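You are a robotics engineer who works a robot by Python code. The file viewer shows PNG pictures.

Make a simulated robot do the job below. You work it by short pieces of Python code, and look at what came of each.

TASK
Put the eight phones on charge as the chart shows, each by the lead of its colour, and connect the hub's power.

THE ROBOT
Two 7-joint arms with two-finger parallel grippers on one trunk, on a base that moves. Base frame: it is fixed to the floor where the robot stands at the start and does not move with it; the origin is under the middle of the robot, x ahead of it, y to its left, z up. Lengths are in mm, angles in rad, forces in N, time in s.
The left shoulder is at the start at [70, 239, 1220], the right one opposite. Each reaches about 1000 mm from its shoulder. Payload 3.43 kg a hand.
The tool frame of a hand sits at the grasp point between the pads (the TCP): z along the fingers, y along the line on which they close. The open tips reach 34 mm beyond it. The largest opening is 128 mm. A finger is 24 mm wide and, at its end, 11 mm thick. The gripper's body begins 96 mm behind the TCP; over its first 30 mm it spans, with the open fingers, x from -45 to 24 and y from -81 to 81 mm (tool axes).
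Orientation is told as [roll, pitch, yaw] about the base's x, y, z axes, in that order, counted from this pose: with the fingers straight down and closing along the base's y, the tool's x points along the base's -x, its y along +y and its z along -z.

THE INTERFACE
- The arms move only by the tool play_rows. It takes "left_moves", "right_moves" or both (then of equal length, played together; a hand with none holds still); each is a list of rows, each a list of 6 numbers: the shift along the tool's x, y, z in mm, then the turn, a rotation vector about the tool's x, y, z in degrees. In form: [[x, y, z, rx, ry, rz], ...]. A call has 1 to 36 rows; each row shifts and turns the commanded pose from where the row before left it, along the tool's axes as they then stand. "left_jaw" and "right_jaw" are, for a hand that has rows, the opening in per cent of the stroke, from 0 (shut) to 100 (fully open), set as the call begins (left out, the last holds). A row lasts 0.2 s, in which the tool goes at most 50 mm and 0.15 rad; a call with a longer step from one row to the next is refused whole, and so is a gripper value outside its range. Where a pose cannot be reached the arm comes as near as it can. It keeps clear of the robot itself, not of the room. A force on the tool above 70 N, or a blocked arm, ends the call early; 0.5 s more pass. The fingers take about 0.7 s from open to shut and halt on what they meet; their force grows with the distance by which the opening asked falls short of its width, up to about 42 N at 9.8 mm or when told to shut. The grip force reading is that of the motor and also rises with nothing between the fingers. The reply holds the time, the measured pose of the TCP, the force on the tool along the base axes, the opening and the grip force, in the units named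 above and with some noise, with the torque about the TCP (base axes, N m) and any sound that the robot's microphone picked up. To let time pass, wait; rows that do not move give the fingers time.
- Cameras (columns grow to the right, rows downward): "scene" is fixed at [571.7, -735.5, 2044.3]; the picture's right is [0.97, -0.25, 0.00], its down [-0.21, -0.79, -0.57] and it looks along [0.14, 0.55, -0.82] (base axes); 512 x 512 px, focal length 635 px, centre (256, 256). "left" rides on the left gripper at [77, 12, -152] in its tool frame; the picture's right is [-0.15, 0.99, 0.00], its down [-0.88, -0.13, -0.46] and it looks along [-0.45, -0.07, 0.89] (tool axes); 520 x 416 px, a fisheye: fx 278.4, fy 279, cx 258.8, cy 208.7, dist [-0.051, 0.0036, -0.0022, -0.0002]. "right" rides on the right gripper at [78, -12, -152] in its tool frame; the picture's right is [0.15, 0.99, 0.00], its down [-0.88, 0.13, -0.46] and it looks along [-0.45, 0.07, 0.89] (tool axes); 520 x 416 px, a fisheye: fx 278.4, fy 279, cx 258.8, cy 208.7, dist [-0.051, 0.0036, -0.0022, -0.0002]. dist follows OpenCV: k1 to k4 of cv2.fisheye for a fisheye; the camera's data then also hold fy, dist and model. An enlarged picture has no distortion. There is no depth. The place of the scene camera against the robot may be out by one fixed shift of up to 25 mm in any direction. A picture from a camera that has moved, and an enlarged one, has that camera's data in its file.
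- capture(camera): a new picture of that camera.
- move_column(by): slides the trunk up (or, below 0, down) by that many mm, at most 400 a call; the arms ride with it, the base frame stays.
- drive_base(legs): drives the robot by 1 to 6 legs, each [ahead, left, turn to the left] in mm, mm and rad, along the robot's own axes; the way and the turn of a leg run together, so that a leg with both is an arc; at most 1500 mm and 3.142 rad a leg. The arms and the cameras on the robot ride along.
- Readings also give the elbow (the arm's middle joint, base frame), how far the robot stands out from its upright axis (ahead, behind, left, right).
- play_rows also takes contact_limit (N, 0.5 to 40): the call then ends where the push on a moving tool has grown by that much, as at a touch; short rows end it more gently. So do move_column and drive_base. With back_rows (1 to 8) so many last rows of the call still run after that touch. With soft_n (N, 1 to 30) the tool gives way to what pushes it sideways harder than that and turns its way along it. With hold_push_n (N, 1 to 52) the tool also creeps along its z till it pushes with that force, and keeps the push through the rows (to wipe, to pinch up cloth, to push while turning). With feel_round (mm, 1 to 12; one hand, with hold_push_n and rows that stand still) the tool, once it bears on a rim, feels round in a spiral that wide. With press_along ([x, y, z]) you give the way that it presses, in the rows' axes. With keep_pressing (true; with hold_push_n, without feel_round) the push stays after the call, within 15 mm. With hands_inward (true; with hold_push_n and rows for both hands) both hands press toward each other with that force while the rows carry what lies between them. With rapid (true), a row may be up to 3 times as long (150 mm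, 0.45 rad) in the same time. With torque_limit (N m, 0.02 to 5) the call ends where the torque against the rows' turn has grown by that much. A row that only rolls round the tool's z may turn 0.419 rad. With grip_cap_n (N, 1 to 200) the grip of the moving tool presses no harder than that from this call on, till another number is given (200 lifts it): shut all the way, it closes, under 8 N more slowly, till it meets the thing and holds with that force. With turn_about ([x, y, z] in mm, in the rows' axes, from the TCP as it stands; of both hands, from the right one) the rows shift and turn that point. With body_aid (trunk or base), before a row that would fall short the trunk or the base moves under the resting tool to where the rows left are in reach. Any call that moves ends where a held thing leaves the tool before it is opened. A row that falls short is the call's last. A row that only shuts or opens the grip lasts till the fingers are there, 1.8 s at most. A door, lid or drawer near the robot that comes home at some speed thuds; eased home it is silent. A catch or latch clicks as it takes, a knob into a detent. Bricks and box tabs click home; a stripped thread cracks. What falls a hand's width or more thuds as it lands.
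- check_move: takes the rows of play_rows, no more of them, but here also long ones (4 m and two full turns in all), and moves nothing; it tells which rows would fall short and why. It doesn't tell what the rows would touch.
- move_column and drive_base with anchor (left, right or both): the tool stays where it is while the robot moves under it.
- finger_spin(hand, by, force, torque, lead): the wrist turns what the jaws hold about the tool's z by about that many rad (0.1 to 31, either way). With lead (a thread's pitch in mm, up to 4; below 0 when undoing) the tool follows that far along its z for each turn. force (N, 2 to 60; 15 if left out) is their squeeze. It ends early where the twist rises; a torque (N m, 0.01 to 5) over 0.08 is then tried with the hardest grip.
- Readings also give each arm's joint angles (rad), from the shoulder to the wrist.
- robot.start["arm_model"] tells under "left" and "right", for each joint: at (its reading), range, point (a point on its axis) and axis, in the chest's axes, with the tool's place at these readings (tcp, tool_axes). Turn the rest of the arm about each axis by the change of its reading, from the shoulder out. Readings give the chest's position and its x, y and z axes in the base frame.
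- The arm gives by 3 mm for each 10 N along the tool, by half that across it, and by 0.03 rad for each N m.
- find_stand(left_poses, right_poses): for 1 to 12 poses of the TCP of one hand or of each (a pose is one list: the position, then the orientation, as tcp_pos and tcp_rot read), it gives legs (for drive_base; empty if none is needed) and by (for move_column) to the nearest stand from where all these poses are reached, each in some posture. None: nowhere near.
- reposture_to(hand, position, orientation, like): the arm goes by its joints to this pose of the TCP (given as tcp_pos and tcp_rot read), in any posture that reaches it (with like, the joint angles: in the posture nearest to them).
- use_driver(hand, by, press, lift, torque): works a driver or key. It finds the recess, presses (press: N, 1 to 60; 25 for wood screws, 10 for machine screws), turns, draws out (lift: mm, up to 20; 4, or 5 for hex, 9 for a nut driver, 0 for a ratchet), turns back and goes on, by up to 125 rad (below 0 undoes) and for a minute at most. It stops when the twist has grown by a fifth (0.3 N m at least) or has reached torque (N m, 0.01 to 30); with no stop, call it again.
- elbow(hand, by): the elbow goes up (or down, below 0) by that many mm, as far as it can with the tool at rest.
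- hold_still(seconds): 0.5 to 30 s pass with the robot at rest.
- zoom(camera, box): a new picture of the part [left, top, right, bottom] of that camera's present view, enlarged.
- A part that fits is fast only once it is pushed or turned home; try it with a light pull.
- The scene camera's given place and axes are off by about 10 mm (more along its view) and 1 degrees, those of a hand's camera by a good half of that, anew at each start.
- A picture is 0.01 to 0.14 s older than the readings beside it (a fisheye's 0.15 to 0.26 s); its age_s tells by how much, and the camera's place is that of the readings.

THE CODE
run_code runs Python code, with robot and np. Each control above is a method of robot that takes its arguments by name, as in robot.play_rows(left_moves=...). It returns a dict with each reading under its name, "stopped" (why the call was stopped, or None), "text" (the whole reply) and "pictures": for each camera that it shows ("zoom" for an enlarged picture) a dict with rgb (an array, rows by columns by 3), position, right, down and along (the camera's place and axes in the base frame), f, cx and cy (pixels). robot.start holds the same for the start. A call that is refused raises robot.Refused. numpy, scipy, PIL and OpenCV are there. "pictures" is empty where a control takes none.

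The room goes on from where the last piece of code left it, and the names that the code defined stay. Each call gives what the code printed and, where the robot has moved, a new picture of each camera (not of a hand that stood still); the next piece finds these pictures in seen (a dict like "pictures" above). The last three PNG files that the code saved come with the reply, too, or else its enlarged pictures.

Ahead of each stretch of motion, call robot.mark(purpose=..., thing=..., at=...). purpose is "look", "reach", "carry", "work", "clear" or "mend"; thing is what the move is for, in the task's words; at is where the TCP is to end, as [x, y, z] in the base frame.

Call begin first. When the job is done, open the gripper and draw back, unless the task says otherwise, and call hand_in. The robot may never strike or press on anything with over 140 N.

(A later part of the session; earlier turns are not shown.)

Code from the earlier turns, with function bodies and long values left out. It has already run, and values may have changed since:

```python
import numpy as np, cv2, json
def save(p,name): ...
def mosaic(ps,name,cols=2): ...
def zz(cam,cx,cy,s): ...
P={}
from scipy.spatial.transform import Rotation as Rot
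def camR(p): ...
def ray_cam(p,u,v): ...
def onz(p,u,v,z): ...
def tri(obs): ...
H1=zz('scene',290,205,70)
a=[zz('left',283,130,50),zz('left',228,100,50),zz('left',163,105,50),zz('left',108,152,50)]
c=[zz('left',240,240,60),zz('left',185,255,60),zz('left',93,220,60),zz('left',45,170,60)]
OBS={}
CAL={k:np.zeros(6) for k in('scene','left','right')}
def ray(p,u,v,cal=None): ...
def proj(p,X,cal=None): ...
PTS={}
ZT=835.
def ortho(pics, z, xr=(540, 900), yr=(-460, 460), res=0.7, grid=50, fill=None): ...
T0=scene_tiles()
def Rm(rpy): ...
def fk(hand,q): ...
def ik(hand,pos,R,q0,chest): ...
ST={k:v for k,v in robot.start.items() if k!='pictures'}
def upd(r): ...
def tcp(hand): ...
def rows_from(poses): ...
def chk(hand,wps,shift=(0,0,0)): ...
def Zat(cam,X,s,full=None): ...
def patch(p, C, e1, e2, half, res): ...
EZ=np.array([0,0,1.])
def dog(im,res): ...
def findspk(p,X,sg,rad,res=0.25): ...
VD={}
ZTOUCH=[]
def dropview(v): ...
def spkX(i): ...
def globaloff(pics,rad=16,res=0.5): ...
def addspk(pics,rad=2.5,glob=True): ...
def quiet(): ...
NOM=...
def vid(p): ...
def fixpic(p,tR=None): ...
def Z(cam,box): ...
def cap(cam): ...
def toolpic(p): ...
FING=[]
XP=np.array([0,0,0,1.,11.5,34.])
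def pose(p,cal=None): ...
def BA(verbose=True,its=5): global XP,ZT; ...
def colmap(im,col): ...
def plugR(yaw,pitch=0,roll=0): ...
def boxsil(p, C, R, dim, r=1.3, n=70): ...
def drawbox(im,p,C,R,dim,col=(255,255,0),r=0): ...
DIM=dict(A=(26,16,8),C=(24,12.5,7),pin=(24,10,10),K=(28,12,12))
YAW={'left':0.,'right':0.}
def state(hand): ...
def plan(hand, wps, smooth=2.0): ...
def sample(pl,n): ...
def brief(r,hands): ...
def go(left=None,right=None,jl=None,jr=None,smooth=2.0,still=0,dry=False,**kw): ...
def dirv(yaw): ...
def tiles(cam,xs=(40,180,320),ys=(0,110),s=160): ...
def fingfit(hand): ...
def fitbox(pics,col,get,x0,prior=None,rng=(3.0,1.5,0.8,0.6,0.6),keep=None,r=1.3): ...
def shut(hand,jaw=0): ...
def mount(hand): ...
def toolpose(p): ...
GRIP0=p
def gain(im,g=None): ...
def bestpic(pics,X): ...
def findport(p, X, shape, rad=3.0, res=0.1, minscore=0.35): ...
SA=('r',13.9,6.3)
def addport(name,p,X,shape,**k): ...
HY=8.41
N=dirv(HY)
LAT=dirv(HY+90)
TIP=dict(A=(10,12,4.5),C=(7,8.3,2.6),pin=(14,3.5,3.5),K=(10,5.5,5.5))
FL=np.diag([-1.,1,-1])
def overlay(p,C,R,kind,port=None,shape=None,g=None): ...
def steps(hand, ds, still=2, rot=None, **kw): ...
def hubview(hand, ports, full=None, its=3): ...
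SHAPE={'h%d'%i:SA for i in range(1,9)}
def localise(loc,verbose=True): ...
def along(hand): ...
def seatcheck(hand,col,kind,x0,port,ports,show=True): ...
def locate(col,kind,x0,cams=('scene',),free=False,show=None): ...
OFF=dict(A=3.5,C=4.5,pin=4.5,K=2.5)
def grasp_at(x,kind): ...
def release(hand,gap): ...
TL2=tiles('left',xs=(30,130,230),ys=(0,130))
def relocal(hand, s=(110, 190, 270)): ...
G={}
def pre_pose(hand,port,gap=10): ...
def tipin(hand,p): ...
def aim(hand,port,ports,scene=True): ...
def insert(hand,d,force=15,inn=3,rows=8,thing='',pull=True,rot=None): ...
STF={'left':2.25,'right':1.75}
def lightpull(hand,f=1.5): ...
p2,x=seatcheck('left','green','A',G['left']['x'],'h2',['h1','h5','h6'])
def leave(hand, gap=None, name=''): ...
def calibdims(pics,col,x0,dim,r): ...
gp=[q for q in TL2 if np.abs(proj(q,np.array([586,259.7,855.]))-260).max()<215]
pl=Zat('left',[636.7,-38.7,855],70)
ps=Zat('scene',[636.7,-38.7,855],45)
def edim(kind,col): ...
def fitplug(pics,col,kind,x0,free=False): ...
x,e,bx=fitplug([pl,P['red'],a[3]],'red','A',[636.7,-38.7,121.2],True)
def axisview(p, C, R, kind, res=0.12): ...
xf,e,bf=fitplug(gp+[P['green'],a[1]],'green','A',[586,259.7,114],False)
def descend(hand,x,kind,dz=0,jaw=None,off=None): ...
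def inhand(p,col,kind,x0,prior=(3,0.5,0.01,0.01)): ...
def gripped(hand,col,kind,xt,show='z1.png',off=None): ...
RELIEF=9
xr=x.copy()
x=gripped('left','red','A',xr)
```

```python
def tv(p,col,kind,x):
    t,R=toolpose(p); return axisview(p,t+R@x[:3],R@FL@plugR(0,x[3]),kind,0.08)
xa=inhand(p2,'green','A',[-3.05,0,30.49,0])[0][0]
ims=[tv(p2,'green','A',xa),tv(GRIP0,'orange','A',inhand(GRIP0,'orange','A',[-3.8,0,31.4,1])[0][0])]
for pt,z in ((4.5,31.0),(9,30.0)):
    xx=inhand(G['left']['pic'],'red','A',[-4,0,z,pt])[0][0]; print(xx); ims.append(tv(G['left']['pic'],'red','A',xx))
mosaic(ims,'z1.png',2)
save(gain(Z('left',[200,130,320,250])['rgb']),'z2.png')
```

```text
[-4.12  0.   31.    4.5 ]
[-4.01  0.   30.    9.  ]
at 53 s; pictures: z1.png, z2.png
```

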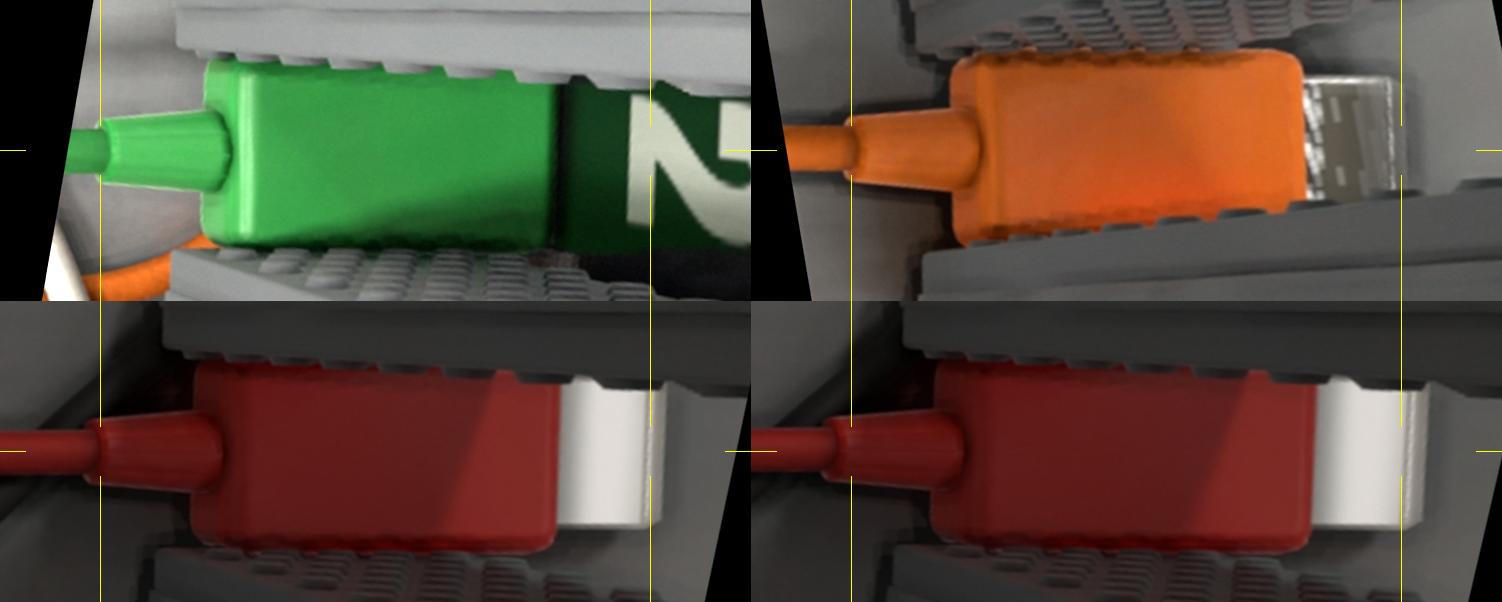

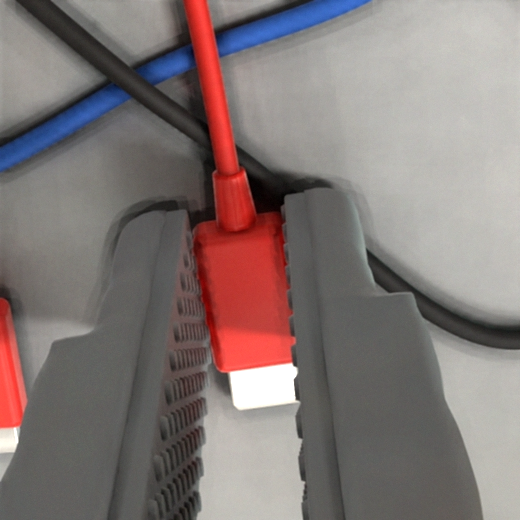

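```python
G['left']['x']=inhand(G['left']['pic'],'red','A',[-4,0,32.3,0.3])[0][0]; print(G['left']['x'])
tg=pre_pose('left','h3'); t=tcp('left')[0]
robot.mark(purpose='carry',thing='red lead to hub port 3',at=(tg+N*19).round().tolist())
r=go(left=[(t+[0,6,45],118,25),([740,165,1010],45),(tg-N*35+[0,0,22],12),(tg,HY,18)],still=2)
d=aim('left','h3',['h1','h5','h6','h7'])
```

```text
[-4.51  0.   32.3   0.3 ]
left [823.6  164.2  923.9    8.77   0.     0.23] F [0.21, -0.02, -0.3] M [0.03, -0.03, -0.01] gap 14.8 grip 41.8 q [1.724, 0.553, -1.951, 1.703, -1.478, 1.26, -1.878]
t 57.6 stopped None ["left joints allow a turn about the tool's z of: [1.047, -5.061]"]
[('h1', 0.96), ('h5', 0.97), ('h6', 0.97), ('h7', 0.97)]
view [ 0.36 -0.19 -0.56] [ 0.16  0.   -0.99] res 0.033615269515067325 tool-reading [-0.38  0.24  0.22]
in hand [-4.41  0.   32.3   0.3 ] port-tip [10.56 -1.54  1.01] axis yaw/pitch 0.49 0.32
at 58 s; pictures: scene, left, z1.png
```

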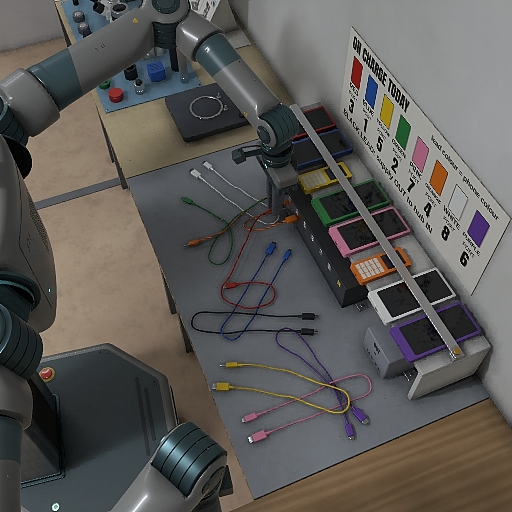

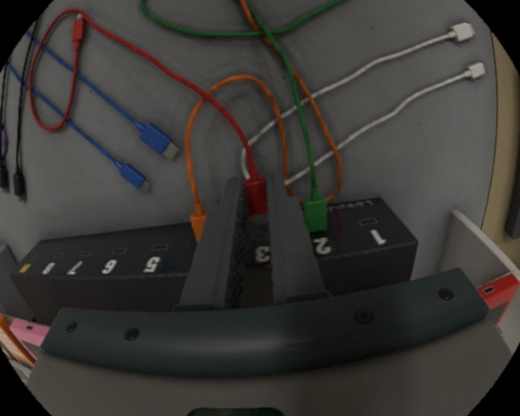

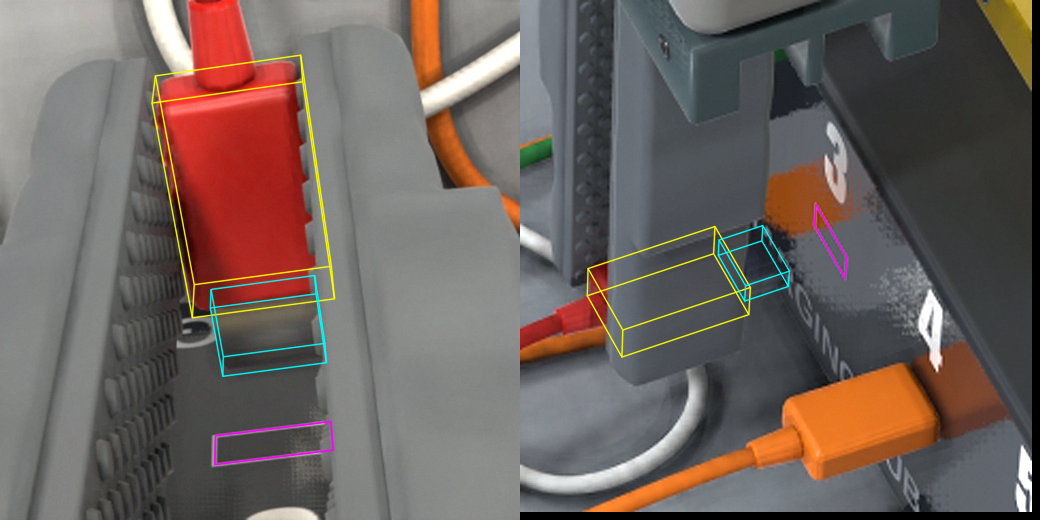

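```python
def insert(hand,d,force=16,thing='',pull=1.5,rot=None,limit=11):
    k=G[hand]['kind']; t0=tcp(hand)[0]; L=TIP[k][0]; full=d[0]+L; inn=L-3
    robot.mark(purpose='work',thing=thing,at=(t0+N*full).round().tolist())
    a_=d[0]-1.5; n=int(np.ceil((inn+1.5)/1.9))
    ds=[(a_*.25,d[1]*.5,d[2]*.5),(a_*.4,d[1]*.5,d[2]*.5),(a_*.35,0,0)]+[((inn+1.5)/n,0,0)]*n
    r=steps(hand,ds,still=0,contact_limit=limit,rot=rot); tr=(tcp(hand)[0]-t0)@N; F=-np.array(r[hand+'_force'])@N
    if r['stopped'] or tr-F*0.08<d[0]+min(1.8,inn*0.45): print('STOPPED EARLY, travel %.2f of %.2f'%(tr,full)); return False
    b=3+force/STF[hand]
    r=steps(hand,[(b/4,0,0)]*4,still=2); tr=(tcp(hand)[0]-t0)@N
    print('travel %.2f of %.2f'%(tr,full)); snap='snap' in r['text']
    if snap and pull is not None: r=lightpull(hand,pull)
    return snap
ok=insert('left',d,thing='red lead into hub port 3',pull=2.5)
p,x=seatcheck('left','red','A',G['left']['x'],'h3',['h1','h5','h6','h7']); save(gain(p['rgb'])[150:470,100:420],'z1.png')
```

```text
left [838.2  164.9  924.1    8.37   0.52   0.23] F [-6.6, 0.7, 0.0] M [0.02, 0.2, 0.01] gap 14.8 grip 41.6 q [1.714, 0.534, -1.941, 1.635, -1.457, 1.274, -1.936]
t 59.4 stopped None ["left joints allow a turn about the tool's z of: [1.047, -5.061]"]
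moved 14.55 -1.44 0.20 F(n,l,z) -6.4 1.7 0.0
left [843.9  166.6  925.1    8.25   1.15   0.34] F [-14.78, 0.09, 1.06] M [0.01, 0.45, 0.03] gap 14.8 grip 41.8 q [1.705, 0.524, -1.936, 1.593, -1.44, 1.286, -1.97]
t 60.8 stopped None ["left joints allow a turn about the tool's z of: [1.047, -5.061]", 'heard: snap']
moved 5.89 0.85 1.00 F(n,l,z) -14.6 2.3 1.1
travel 20.43 of 19.56
left [842.8  166.   924.4    8.42  -0.17   0.34] F [-0.17, 1.34, -0.15] M [0.05, 0.0, 0.03] gap 14.8 grip 42.8 q [1.712, 0.534, -1.937, 1.628, -1.468, 1.272, -1.937]
t 62.1 stopped None ["left joints allow a turn about the tool's z of: [1.047, -5.061]"]
moved -1.18 -0.43 -0.70 F(n,l,z) 0.0 1.4 -0.1
view [-0.24  0.3   0.48] [-0.6  -0.46  0.85] res 0.032138293143908925 tool-reading [ 0.93 -0.32 -0.39]
in hand [-4.22  0.   32.3   0.3 ] port - body front -0.84 0.34 1.01
at 62 s; pictures: scene, left, z1.png
```

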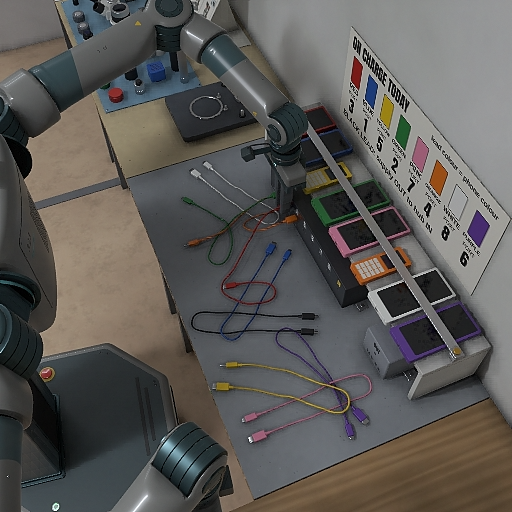

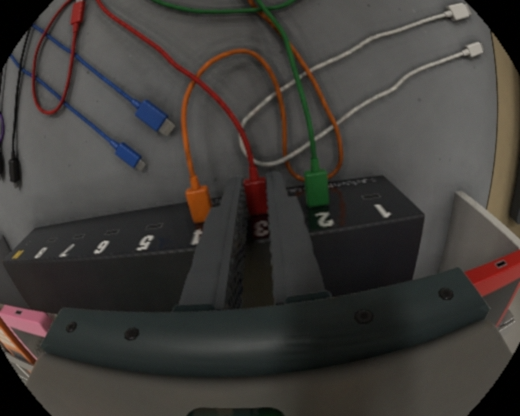

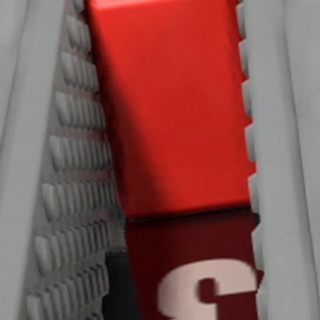

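```python
r=steps('left',[(-1.2,0,0)],still=2)
def topview(xr=(530,930),yr=(-420,420),res=0.65,name='o.png',s=130,grid=50):
    full=cap('scene'); cs=proj(full,np.array([[x,y,ZT] for x in xr for y in yr],float)); x0,y0=np.clip(cs.min(0),0,512);x1,y1=np.clip(cs.max(0),0,512)
    T=[]
    for y in np.arange(y0,y1-4,s-5):
        for x in np.arange(x0,x1-4,s-5):
            x=min(x,512-s);y=min(y,512-s); T.append(Z('scene',[x,y,x+s,y+s]))
    im=ortho(T,ZT+3,xr=xr,yr=yr,res=res,grid=grid); save(np.clip(im*1.3,0,255).astype(np.uint8),name); return T
T=topview(yr=(-300,330),res=0.55,s=110)
```

```text
left [842.7  166.1  924.3    8.42  -0.29   0.17] F [3.64, 0.38, -1.11] M [-0.03, -0.15, -0.03] gap 14.8 grip 41.5 q [1.712, 0.536, -1.937, 1.634, -1.471, 1.269, -1.934]
t 62.8 stopped None ["left joints allow a turn about the tool's z of: [1.047, -5.061]"]
moved -0.08 0.11 -0.10 F(n,l,z) 3.7 -0.2 -1.1
at 63 s; pictures: scene, o.png
```

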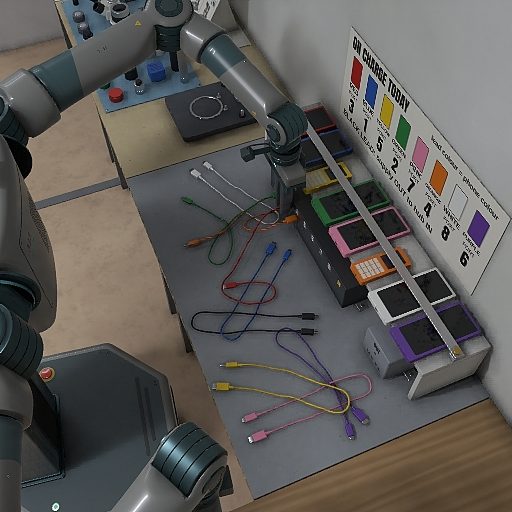

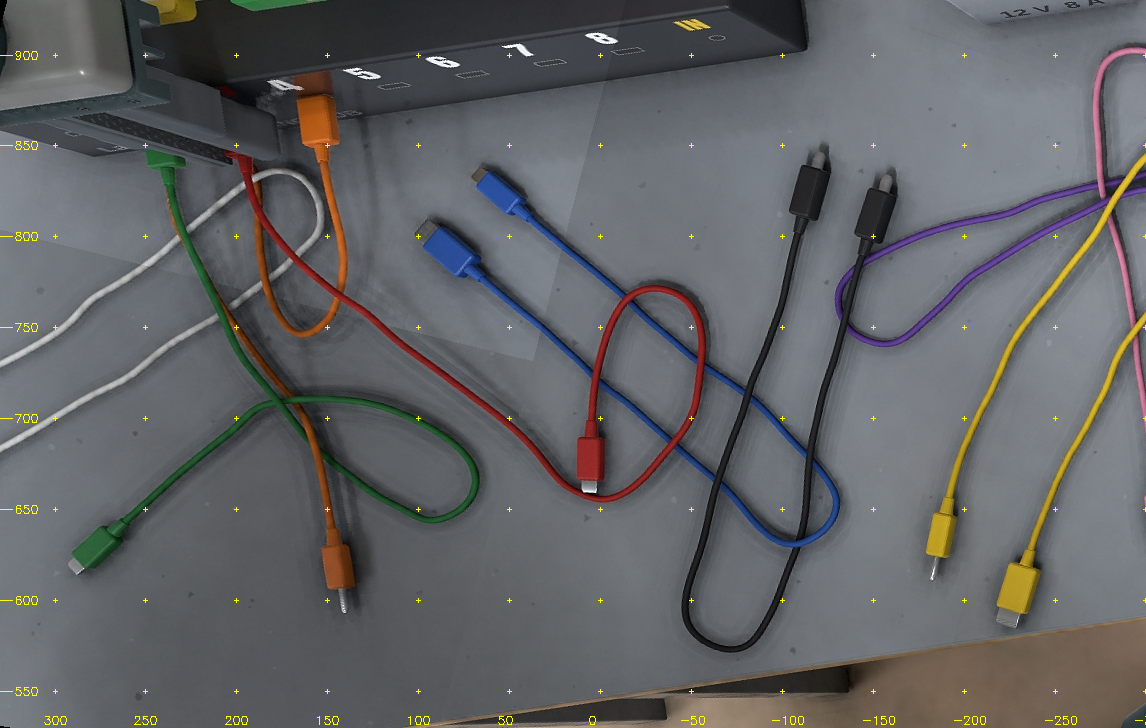

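```python
PH=['red','blue','yellow','green','pink','orange','white','purple']
Y0=PTS['p_yellow'].copy(); print(Y0,(Y0-PTS['h4'])@N,(Y0-PTS['h4'])@LAT,Y0[2]-ZT)
PG={n:Y0+LAT*84*(2-i) for i,n in enumerate(PH)}
PG['IN']=PTS['h8']-LAT*49
H3=bestpic(T0,np.array([925,-235,893.])); 
ims=[]
for n in PH+['IN']:
    ims.append(gain(patch(bestpic(T0,PG[n]),PG[n],-LAT,-EZ,(25,14),0.15)[0],1.5))
mosaic(ims,'z1.png',3)
```

```text
[878.14 147.28 982.37] 14.885833986316438 18.195859937099275 131.66600074268365
at 63 s; pictures: z1.png
```

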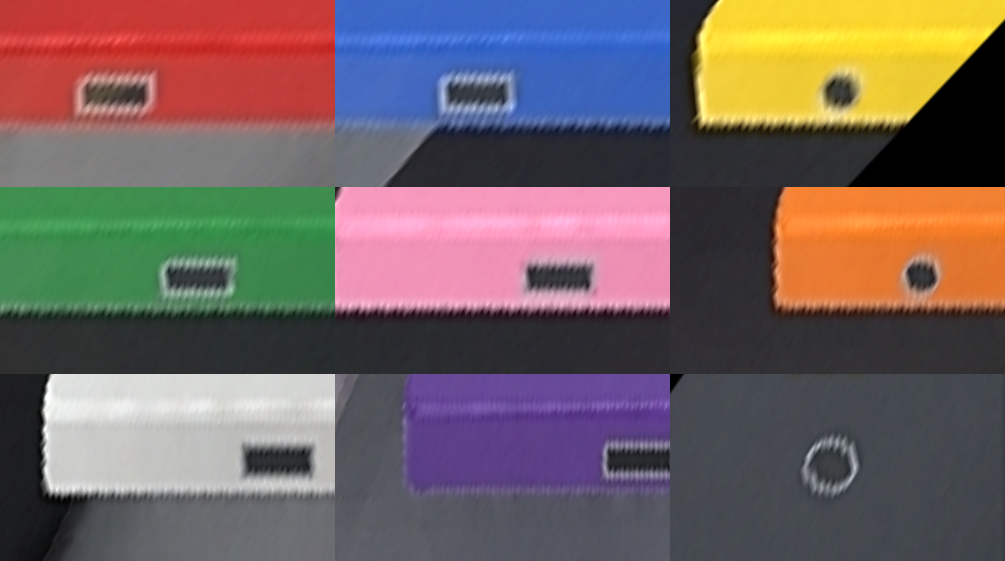

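```python
def findport(p,X,shape,rad=3.0,res=0.1,minscore=0.35):
    hw=(shape[1]/2+1.2,shape[-1]/2+1.2)
    im,m=patch(p,X,-LAT,-EZ,(hw[0]+rad,hw[1]+rad),res)
    if not m.all(): return None,0
    gx=np.arange(-round(hw[0]/res),round(hw[0]/res)+1)*res; gy=np.arange(-round(hw[1]/res),round(hw[1]/res)+1)*res; A,B=np.meshgrid(gx,gy)
    d=np.maximum(np.abs(A)-shape[1]/2,np.abs(B)-shape[2]/2) if shape[0]=='r' else np.hypot(A,B)-shape[1]/2
    g=im.astype(np.float32).mean(2); best=None
    for k in (0.25,0.6,1.0,None):
        T=(np.maximum(np.exp(-(d/0.42)**2),k/(1+np.exp(-d/0.1))) if k else 1/(1+np.exp(-(d+0.4)/0.2))).astype(np.float32)
        C=cv2.matchTemplate(g,T,cv2.TM_CCOEFF_NORMED)
        if best is None or C.max()>best.max(): best=C
    C=best; v,u=np.unravel_index(C.argmax(),C.shape)
    if C.max()<minscore or min(u,v)<1 or u>C.shape[1]-2 or v>C.shape[0]-2: return None,C.max()
    du=0.5*(C[v,u-1]-C[v,u+1])/(C[v,u-1]-2*C[v,u]+C[v,u+1]); dv=0.5*(C[v-1,u]-C[v+1,u])/(C[v-1,u]-2*C[v,u]+C[v+1,u])
    return X-LAT*(u+du-(C.shape[1]-1)/2)*res-EZ*(v+dv-(C.shape[0]-1)/2)*res,C.max()
SC=('r',10.3,4.5); SP=('c',5.4); SK=('c',7.3)
PG={'p_'+n:Y0+LAT*88*(2-i) for i,n in enumerate(PH)}; PG['IN']=PTS['h8']-LAT*48
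for n in PG: SHAPE[n]=SK if n=='IN' else SP if n in('p_yellow','p_orange') else SC
SHAPE['OUT']=SK
full=cap('left'); old=c[0:2]
for n,X in PG.items():
    OBS[n]=[]; PTS.pop(n,None); q=Zat('scene',X,60); res=[addport(n,bestpic(T0,X),X,SHAPE[n],minscore=.6)]
    for q in old: res.append(addport(n,q,X,SHAPE[n],minscore=.7))
    if n in('p_red','IN'): q=Zat('left',X,50,full); res.append(addport(n,q,X,SHAPE[n],minscore=.7)); ql=q if n=='p_red' else ql
    print([x for x in res if x[2] is not None])
for n in ('h1','h5','h6','h7'): addport(n,Zat('left',PTS[n],60,full),PTS[n],SA,minscore=.8)
BA(1)
for n in PG: d=PTS[n]-PTS['h4']; print(n,len(OBS[n]),PTS[n],'%.2f %.2f %.2f'%(d@N,d@LAT,PTS[n][2]-ZT))
save(gain(patch(ql,PTS['p_red'],-LAT,-EZ,(15,8),0.1)[0]),'z1.png')
```

```text
[('p_red', 'scene', [-0.21, -0.14], 0.8), ('p_red', 'left', [1.18, -0.91], 0.96)]
[('p_blue', 'scene', [-0.2, -0.04], 0.82), ('p_blue', 'left', [-0.18, -0.03], 0.9)]
[('p_yellow', 'left', [-0.08, 0.06], 0.99)]
[('p_green', 'scene', [-0.54, 0.37], 0.82)]
[('p_pink', 'scene', [-0.49, 0.43], 0.98)]
[('p_orange', 'scene', [-0.58, 0.62], 0.92)]
[('p_white', 'scene', [-0.58, 0.98], 0.96)]
[('p_purple', 'scene', [-0.5, 1.11], 0.89)]
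[('IN', 'scene', [0.0, 0.26], 0.8), ('IN', 'left', [-0.53, -0.45], 0.84)]
scene [-14.15   8.05 -38.09] [ 0.11 -0.47 -0.09] sd [1.12 0.98 1.04] [0.03 0.04 0.04]
left [ 0.84 -0.52  6.12] [0.46 0.15 0.08] sd [0.22 0.32 0.62] [0.06 0.06 0.06]
right [-3.97  3.36  3.04] [ 0.08 -0.2   0.23] sd [0.16 0.3  0.6 ] [0.05 0.04 0.05]
ZT 850.61 +-0.67 rms 0.07 XP [ 0.    0.    0.    1.11 11.66 33.6 ] fing 0.43 bad []
p_red 2 [852.38 321.71 981.7 ] 14.99 194.41 131.09
p_blue 2 [865.19 234.22 982.2 ] 14.87 106.00 131.59
p_yellow 1 [878.15 147.2  982.44] 14.97 18.01 131.83
p_green 1 [891.09  59.69 982.74] 14.97 -70.44 132.13
p_pink 1 [903.95 -27.31 982.8 ] 14.97 -158.39 132.19
p_orange 1 [ 916.84 -114.46  982.99] 14.97 -246.48 132.38
p_white 1 [ 929.71 -201.51  983.36] 14.97 -334.48 132.75
p_purple 1 [ 942.57 -288.49  983.48] 14.97 -422.41 132.87
IN 2 [897.76 -86.46 892.85] 0.19 -216.00 42.24
at 63 s; pictures: z1.png
```

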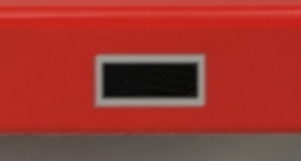

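```python
def BA(verbose=True,its=5):
    global ZT,XP,HY,N,LAT
    names=[n for n in OBS if len(OBS[n])>=2 or (n[0]!='m' and n!='OUT')]
    X0=[PTS[n] if n in PTS else tri(OBS[n])[0] for n in names]
    pre=[(i,p['cam'],np.array(p['position'],float),camR(p),ray_cam(p,u,v),vid(p)) for i,n in enumerate(names) for p,u,v in OBS[n]]
    views=sorted(set(q[5] for q in pre)); nv=len(views); V=np.array([views.index(q[5]) for q in pre])
    vs=np.array([[1e-3]*3+[1e-6]*3 if v[0]=='scene' else [0.5]*3+[0.0014]*3 for v in views])
    x0=np.concatenate([CAL['scene'],CAL['left'],CAL['right'],[ZT],XP,np.ravel([VD.get(v,np.zeros(6)) for v in views]),np.ravel(X0)]); o0=25+6*nv
    I=np.array([q[0] for q in pre]);C=np.array([['scene','left','right'].index(q[1]) for q in pre]);O=np.array([q[2] for q in pre]);RR=np.array([q[3] for q in pre]);D=np.array([q[4] for q in pre])
    ism=np.array([n[0]=='m' for n in names]); ih=[names.index('h%d'%i) for i in range(1,9)]; ip=[names.index('p_'+n) for n in PH]; iin=names.index('IN')
    FC=np.array([1+(f[0]=='right') for f in FING]);FS=np.array([f[1:4] for f in FING]);FD=np.array([f[4] for f in FING]);FO=np.array([NOM[f[0]][0] for f in FING]);FR=np.array([NOM[f[0]][1] for f in FING])
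    def err(x):
        cal=x[:18].reshape(3,6)[C]+x[25:o0].reshape(-1,6)[V];X=x[o0:].reshape(-1,3)
        o=O+np.einsum('nij,nj->ni',RR,cal[:,:3]); d=np.einsum('nij,nj->ni',RR,Rot.from_rotvec(cal[:,3:]).apply(D))
        w=X[I]-o; return np.cross(d,w),np.linalg.norm(w,axis=1)
    def ferr(x):
        cal=x[:18].reshape(3,6)[FC]; o=FO+np.einsum('nij,nj->ni',FR,cal[:,:3]); d=np.einsum('nij,nj->ni',FR,Rot.from_rotvec(cal[:,3:]).apply(FD))
        X=np.stack([FS[:,0]*x[23],FS[:,1]*(FS[:,2]+x[22]),np.full(len(FS),x[24])],1); return np.cross(d,X-o)
    def struct(X):
        H=X[ih];Pp=X[ip]; u=(H[0]-H[7])/7; u=u*[1,1,0]; k=np.arange(8)[:,None]-3.5; un=u/np.linalg.norm(u); sp=(Pp[0]-Pp[7])@un/7
        return np.concatenate([(H-(H.mean(0)-k*u)).ravel()/0.05,(Pp-(Pp.mean(0)-k*un*sp)).ravel()/0.1,np.cross(X[iin]-H.mean(0),un)/0.05])
    def f(x,wt=1):
        e,dist=err(x); cal=x[:18].reshape(3,6);X=x[o0:].reshape(-1,3)
        sig=np.where(C==0,0.2,0.04+dist*0.0003)
        return np.concatenate([(e/sig[:,None]*wt).ravel(),struct(X),ferr(x).ravel()/0.3,cal[0,:3]/[15,15,25],cal[0,3:]/0.015,cal[1:,:3].ravel()/4,cal[1:,3:].ravel()/0.008,(X[ism,2]-x[18])/0.05,(x[25:o0].reshape(-1,6)/vs).ravel(),[(x[18]-z)/s for z,s in ZTOUCH],(x[19:25]-[0,0,0,0.7,11.5,33.7])/[20,10,0.02,1,1,0.5]])
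    x=x0
    for it in range(its):
        e,dist=err(x); en=np.linalg.norm(e,axis=1)/np.where(C==0,0.2,0.04+dist*0.0003)
        wt=(1/np.sqrt(1+(en/2.5)**2) if it>1 else np.ones(len(en)))[:,None]
        f0=f(x,wt); J=np.empty((len(f0),len(x)))
        for j in range(len(x)):
            xx=x.copy(); xx[j]+=1e-6; J[:,j]=(f(xx,wt)-f0)/1e-6
        H=J.T@J; x=x-np.linalg.solve(H,J.T@f0)
    for j,k in enumerate(('scene','left','right')): CAL[k]=x[6*j:6*j+6].copy()
    ZT=x[18];XP=x[19:25].copy()
    for j,v in enumerate(views): VD[v]=x[25+6*j:31+6*j].copy()
    for i,n in enumerate(names): PTS[n]=x[o0+3*i:o0+3+3*i].copy()
    u=PTS['h1']-PTS['h8']; HY=np.degrees(np.arctan2(-u[0],u[1])); N=dirv(HY); LAT=dirv(HY+90)
    e=np.linalg.norm(err(x)[0],axis=1); sd=np.sqrt(np.diag(np.linalg.inv(H)))
    if verbose:
        for j,k in enumerate(('scene','left','right')): print(k,CAL[k][:3],np.degrees(CAL[k][3:]))
        print('ZT %.2f +-%.2f rms %.2f HY %.3f'%(ZT,sd[18],np.sqrt((e**2).mean()),HY),'bad',[(names[I[k]],pre[k][1],round(float(e[k]),1)) for k in np.where(e>0.5)[0]])
def listports():
    for n in ['h1','h4','h8','IN']+['p_red','p_yellow','p_purple']+(['OUT'] if 'OUT' in PTS else []): d=PTS[n]-PTS['h4']; print(n,len(OBS[n]),PTS[n],'%.2f %.2f %.2f'%(d@N,d@LAT,PTS[n][2]-ZT))
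print(addport('p_yellow',H1,PTS['p_yellow'],SP))
BA(1); listports()
q=Z('scene',[350,315,410,375]); X=PTS['h4']-LAT*370
o,dd=ray(q,*proj(q,X)); 
H3=zz('scene',385,350,70); H3['cam']='scene'; o,dd=ray(H3,184,281)
X=o+dd*((PTS['h4']-o)@N)/(dd@N); print('OUT on hub plane',X,(X-PTS['h4'])@LAT,X[2]-ZT)
Xb=onz(H3,247,466,ZT); print('supply foot',(Xb-PTS['h4'])@N)
PTS['OUT']=X; OBS['OUT']=[]; print(addport('OUT',q,X,SK)); quiet()
```

```text
('p_yellow', 'scene', [-0.09, -0.21], 0.98)
scene [-14.16   8.2  -37.87] [ 0.11 -0.47 -0.09]
left [ 0.8  -0.51  6.25] [0.46 0.17 0.08]
right [-3.94  3.4   3.15] [ 0.09 -0.21  0.23]
ZT 850.50 +-0.74 rms 0.07 HY 8.472 bad []
h1 4 [847.44 251.7  892.49] 0.00 125.94 41.98
h4 2 [865.99 127.14 892.49] 0.00 0.00 41.99
h8 2 [890.74 -38.96 892.49] 0.00 -167.93 41.99
IN 2 [897.8  -86.37 892.5 ] 0.00 -215.87 41.99
p_red 2 [852.23 321.23 982.  ] 14.98 194.00 131.49
p_yellow 2 [878.17 147.21 982.01] 15.00 18.06 131.51
p_purple 1 [ 942.97 -287.8   982.01] 15.00 -421.75 131.51
OUT on hub plane [ 922.57 -252.68  893.27] -384.0089866448597 42.767715795347044
supply foot 4.562600559934508
('OUT', 'scene', [0.19, -0.66], 0.99)
at 63 s; pictures: none.png
```

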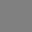

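```python
PTS['OUT']=PTS['h4']-LAT*383.85
xs=locate('red','C',[677,5,179]); PS=Zat('scene',[xs[0],xs[1],855],50)
w=leave('left',name='red lead, hub plug'); g=grasp_at(xs,'C')
robot.mark(purpose='reach',thing='red lead, phone plug',at=g.round().tolist())
r=go(left=w+[(w[0][0]-N*60+[0,-30,15],HY+40),(g+[0,0,70],xs[2]-12),(g+[0,0,45],xs[2])],jl=24,still=2)
def measure(hand,col,kind,x0,extra=(),show='z1.png'):
    relocal(hand); X=[x0[0],x0[1],ZT+4]; pics=[Zat(hand,X,75)]+list(extra)
    x,e,bx=fitplug(pics,col,kind,x0,False); x,e,bx=fitplug(pics,col,kind,x,True); print(x,'z-rest %.2f'%(x[3]-0.2-ZT-DIM[kind][2]/2),'err %.2f'%e)
    if show:
        im=overlay(pics[0],*bx[:2],kind); t=tcp(hand)[0]; g=grasp_at(x,kind); R=plugR(x[2]); gap=ST[hand+'_finger_gap']
        for s in(-1,1): drawbox(im,pics[0],np.array([g[0],g[1],ZT+2])+R[:,1]*s*(gap/2+5.5),R,(24,11,0),(0,255,0))
        av=[axisview(q,*bx[:2],kind) for q in pics]; av=np.vstack(av)[:520]; mosaic([im,av],show,2)
    return x
xs=measure('left','red','C',xs,[PS])
```

```text
red C [677.59   4.87 178.93 854.2    0.04   0.07] z-rest 0.20 err 0.07
gap 28.5
left [678.8    4.4  931.7  178.99  -0.46   0.23] F [-0.81, -0.29, -0.26] M [0.02, 0.02, -0.04] gap 24.0 grip 0.1 q [1.88, 0.223, -2.066, 2.011, -1.452, 1.061, 1.662]
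t 69.9 stopped None ["left joints allow a turn about the tool's z of: [4.538, -1.571]"]
specks 4 view [-0.01  0.19  0.03] [-0.14 -3.97  6.89] res 0.07463894877473365 tool-reading [ 0.43  0.81 -0.43]
[677.6    4.59 177.85 854.57   1.88   4.49] z-rest 0.37 err 0.05
at 70 s; pictures: scene, left, z1.png
```

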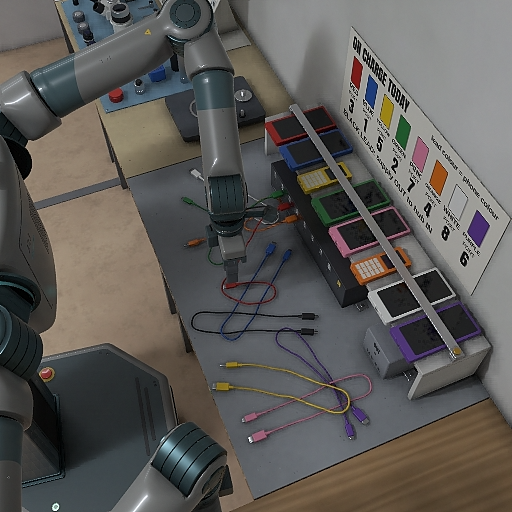

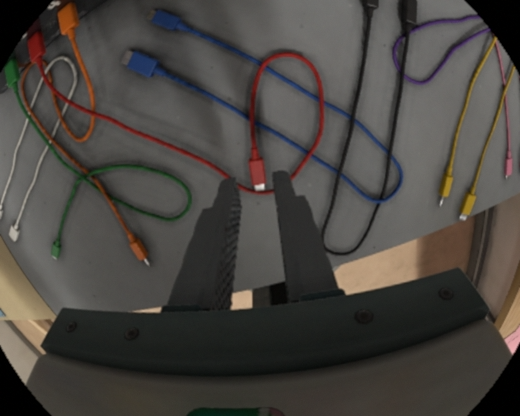

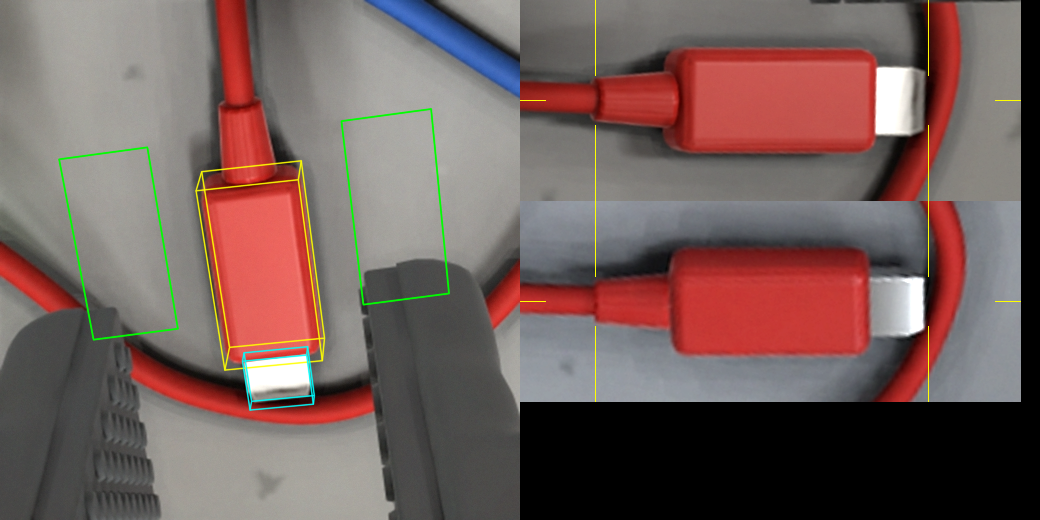

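```python
TIP['C']=(6.4,8.3,2.6)
r=descend('left',xs,'C',jaw=20.5,off=6,dz=-0.2)
x=gripped('left','red','C',xs,off=6)
```

```text
left [684.4    3.4  886.1  178.02   0.29  -0.23] F [-0.8, -0.9, 0.6] M [-0.03, 0.03, -0.01] gap 20.8 grip 0.1 q [1.81, 0.188, -2.128, 1.976, -1.548, 1.018, 1.681]
t 71.4 stopped None ["left joints allow a turn about the tool's z of: [4.538, -1.396]"]
left [684.7    3.7  886.2  178.02   0.17  -0.29] F [0.0, 0.05, -0.09] M [0.01, 0.0, 0.04] gap 11.1 grip 41.9 q [1.808, 0.188, -2.128, 1.974, -1.546, 1.019, 1.677]
t 72.3 stopped None ["left joints allow a turn about the tool's z of: [4.538, -1.396]"]
specks 3 view [-0.11  0.01  0.62] [-0.72 -0.41 -0.06] res 0.04810063393100705 tool-reading [-0.   -0.05 -1.05]
in hand [-7.48  0.   30.78  1.78] err 0.01
at 72 s; pictures: scene, left, z1.png
```

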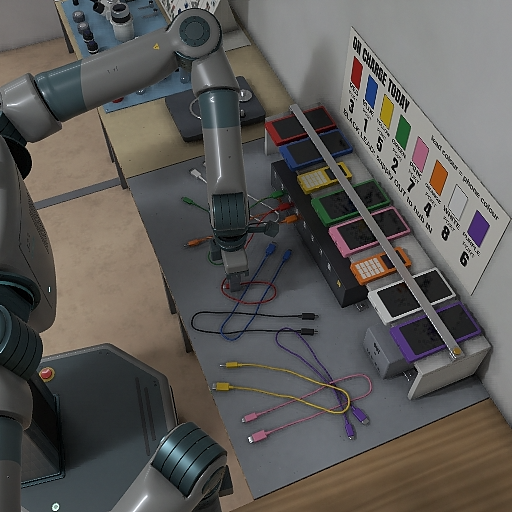

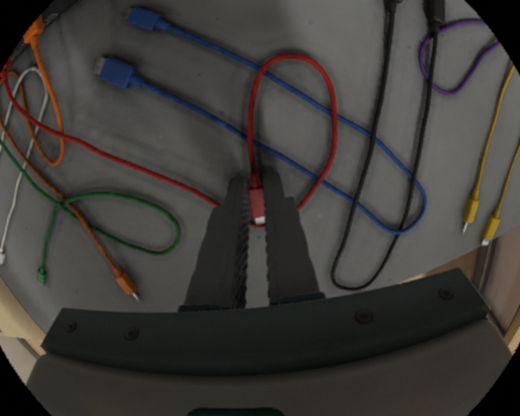

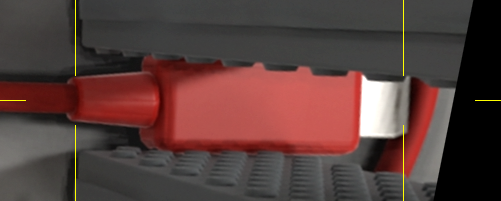

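```python
G['left']['x'][2:]=[31.2,0.7]
tg=pre_pose('left','p_red'); t=tcp('left')[0]
robot.mark(purpose='carry',thing='red lead to the red phone',at=(tg+N*16).round().tolist())
r=go(left=[(t+[0,6,50],172,25),([690,270,1010],70),(tg-N*45+[0,8,4],16),(tg,HY,18)],still=3)
d=aim('left','p_red',['p_blue','p_yellow','p_green','h1','h5'])
```

```text
left [ 818.5   315.9  1012.2     8.19   -0.17    0.06] F [0.13, -0.02, 0.09] M [0.0, -0.01, 0.0] gap 11.1 grip 41.7 q [1.932, 0.834, -2.014, 1.73, -1.361, 1.365, -2.178]
t 78.2 stopped None ["left joints allow a turn about the tool's z of: [0.698, -5.236]"]
[('p_blue', 0.96), ('p_yellow', 0.98), ('p_green', 0.86), ('h1', 0.9), ('h5', 0.86)]
view [ 0.27 -0.34 -0.08] [ 0.98 -0.27 -0.73] res 0.05050323199687057 tool-reading [-0.26  0.1  -0.3 ]
in hand [-7.67  0.   31.2   0.7 ] port-tip [8.23 0.23 1.45] axis yaw/pitch -0.19 0.53
at 78 s; pictures: scene, left, z1.png
```

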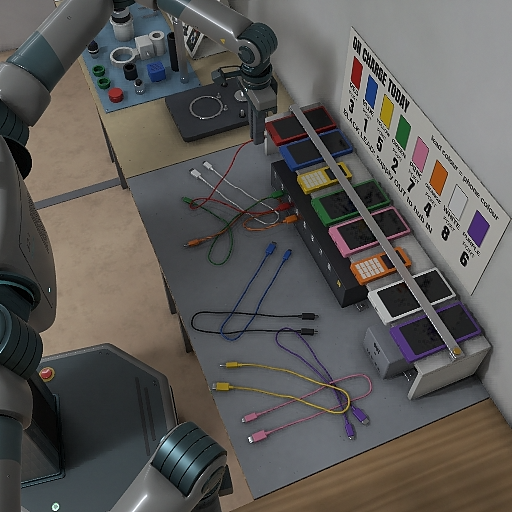

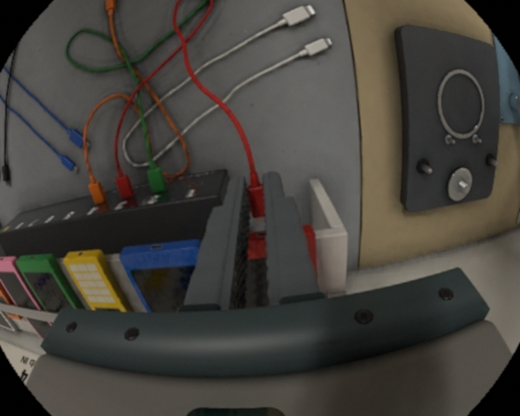

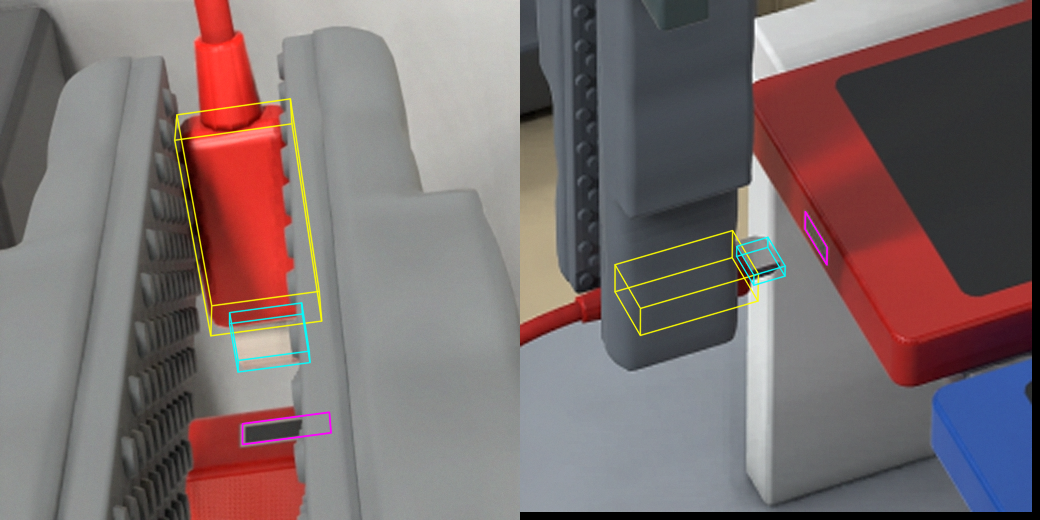

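```python
ph=Z('left',[240,200,290,250]); x,C,R,tip=tipin('left',Z('left',[220,168,300,248]))
qs=Zat('scene',tip+N*2,16)
mosaic([gain(qs['rgb']),overlay(qs,C,R,'C',PTS['p_red'],SC),gain(ph['rgb']),overlay(ph,C,R,'C',PTS['p_red'],SC)],'z1.png')
```

```text
at 78 s; pictures: z1.png
```

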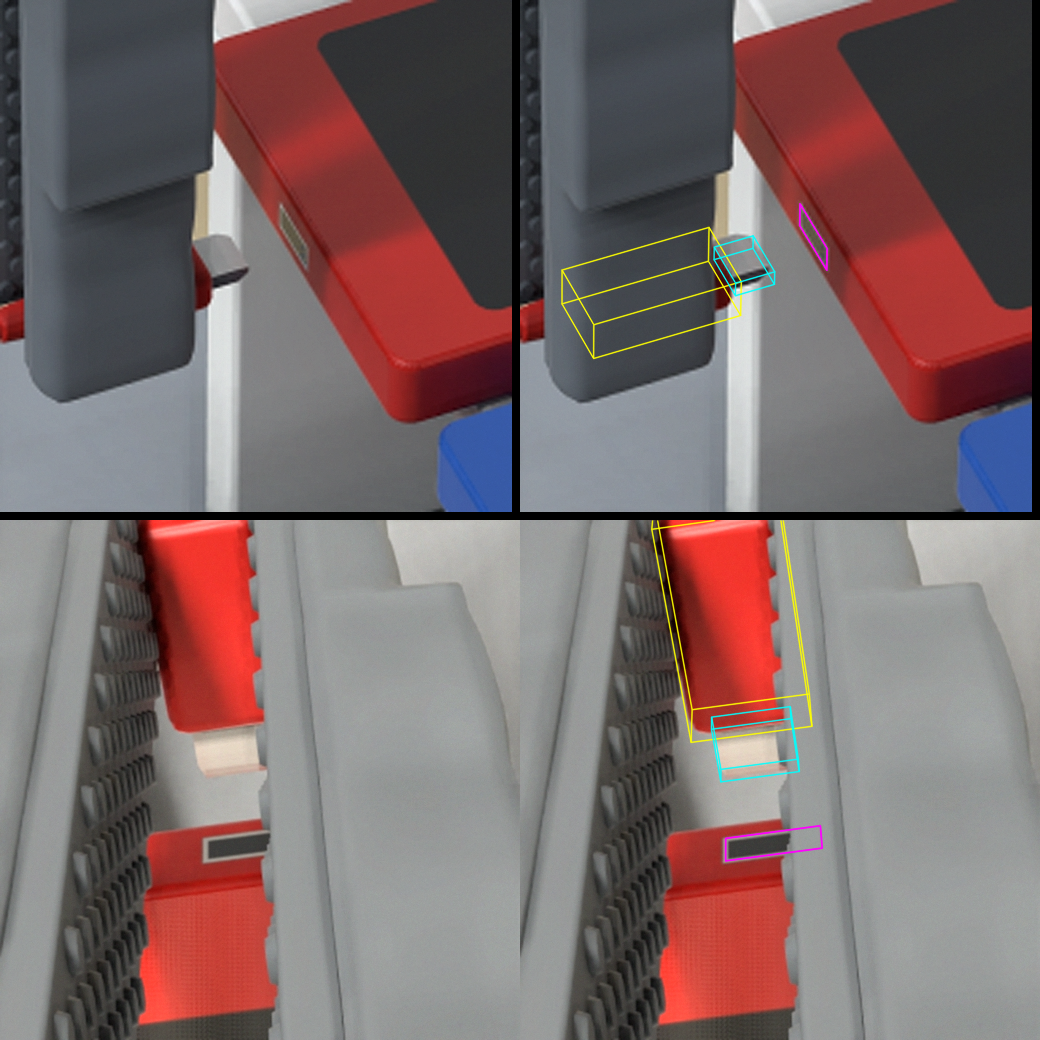

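```python
X,e=tri([(qs,247.5,267),(ph,204,255.5)]); dd=PTS['p_red']-X; print(e,'port-corner',dd@N,dd@LAT,dd[2])
o,dv=ray(qs,247.5,267); 
for lat in (3.0,3.4,3.8):
    Y=o+dv*((PTS['p_red']-o)@LAT-lat)/(dv@LAT); dd=PTS['p_red']-Y; print(lat,dd@N,dd[2])
print(findport(qs,PTS['p_red'],SC)[0]-PTS['p_red'])
```

```text
[0.1, 0.1] port-corner 9.298843246671312 3.8524226925089504 -0.6774141389834085
3.0 8.8366365810276 0.16317410202441351
3.4 9.012236700476 -0.26318055567344345
3.8 9.18783681992437 -0.6895352133715278
[ 0.01 -0.09  0.06]
at 78 s; pictures: none, as the robot has not moved
```

```python
STF['left']=2.05
def lightpull(hand,f=2.0):
    F=np.array(ST[hand+'_mean force'])@N; b=(f-F)/STF[hand]
    return steps(hand,[(-b/3,0,0)]*3,still=3)
G['left']['x'][2:]=[30.4,-1.0]
ok=insert('left',np.array([9.0,0.35,0.1]),force=13,thing='red lead into the red phone',pull=2.0)
p,x=seatcheck('left','red','C',G['left']['x'],'p_red',['p_blue','p_yellow','p_green','h1'])
qs=Zat('scene',PTS['p_red'],32); mosaic([gain(p['rgb']),gain(qs['rgb'])],'z1.png')
```

```text
left [ 827.8   317.2  1013.4     8.31    0.06    0.11] F [-3.2, 0.7, 0.5] M [0.0, 0.1, 0.04] gap 11.1 grip 42.0 q [1.92, 0.819, -2.009, 1.684, -1.353, 1.372, -2.204]
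t 79.8 stopped None ["left joints allow a turn about the tool's z of: [0.698, -5.236]"]
moved 9.39 -0.08 1.20 F(n,l,z) -3.1 1.2 0.5
STOPPED EARLY, travel 9.39 of 15.40
view [ 0.52 -1.01  0.36] [-0.69 -0.75  1.04] res 0.09829727183516468 tool-reading [-0.32  0.39 -1.14]
in hand [-7.12  0.   30.4  -1.  ] port - body front 5.90 -0.03 -0.08
at 80 s; pictures: scene, left, z1.png
```

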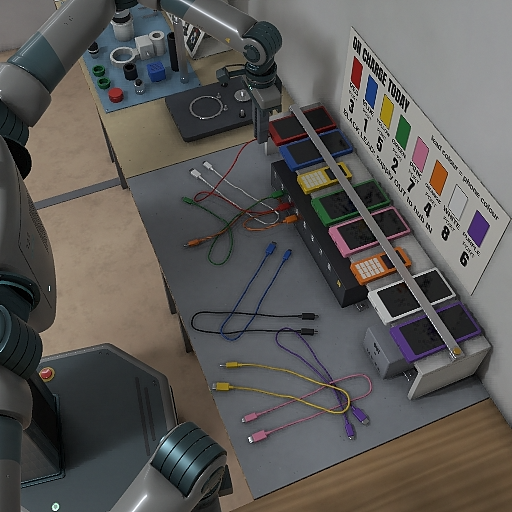

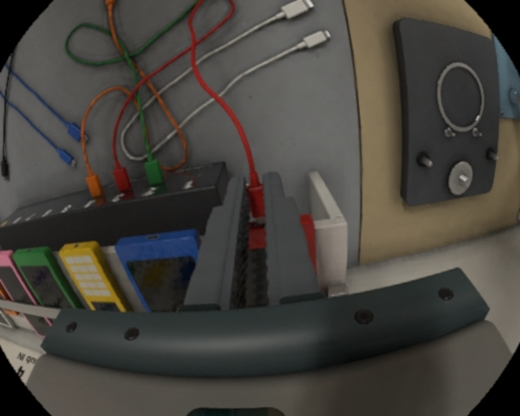

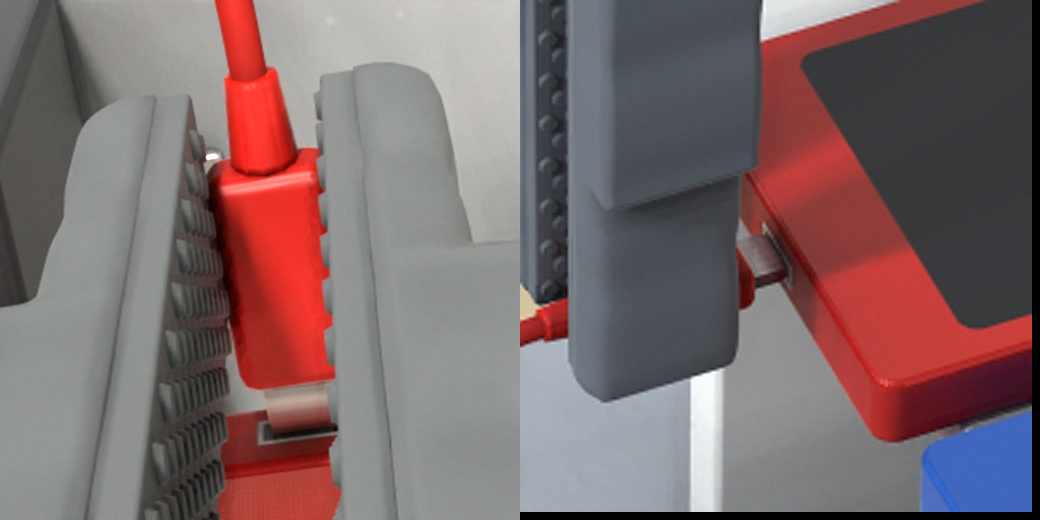

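```python
r=steps('left',[(1.8,0,0)]*6,still=2)
p,x=seatcheck('left','red','C',G['left']['x'],'p_red',['p_blue','p_yellow','p_green','h1'])
qs=Zat('scene',PTS['p_red'],32); mosaic([gain(p['rgb']),gain(qs['rgb'])],'z1.png')
```

```text
left [ 835.5   319.2  1014.7     8.08    0.97    0.  ] F [-16.07, -2.88, 3.23] M [-0.08, 0.43, -0.01] gap 11.1 grip 42.0 q [1.906, 0.801, -2.002, 1.634, -1.332, 1.386, -2.243]
t 81.4 stopped None ["left joints allow a turn about the tool's z of: [0.698, -5.411]", 'heard: snap']
moved 7.91 0.84 1.30 F(n,l,z) -16.3 -0.5 3.2
view [-0.36 -0.68  0.31] [ 1.6   0.12 -0.01] res 0.043037958444003266 tool-reading [-1.23 -0.39 -1.38]
in hand [-7.17  0.   30.4  -1.  ] port - body front -0.49 -0.19 -0.78
at 81 s; pictures: scene, left, z1.png
```

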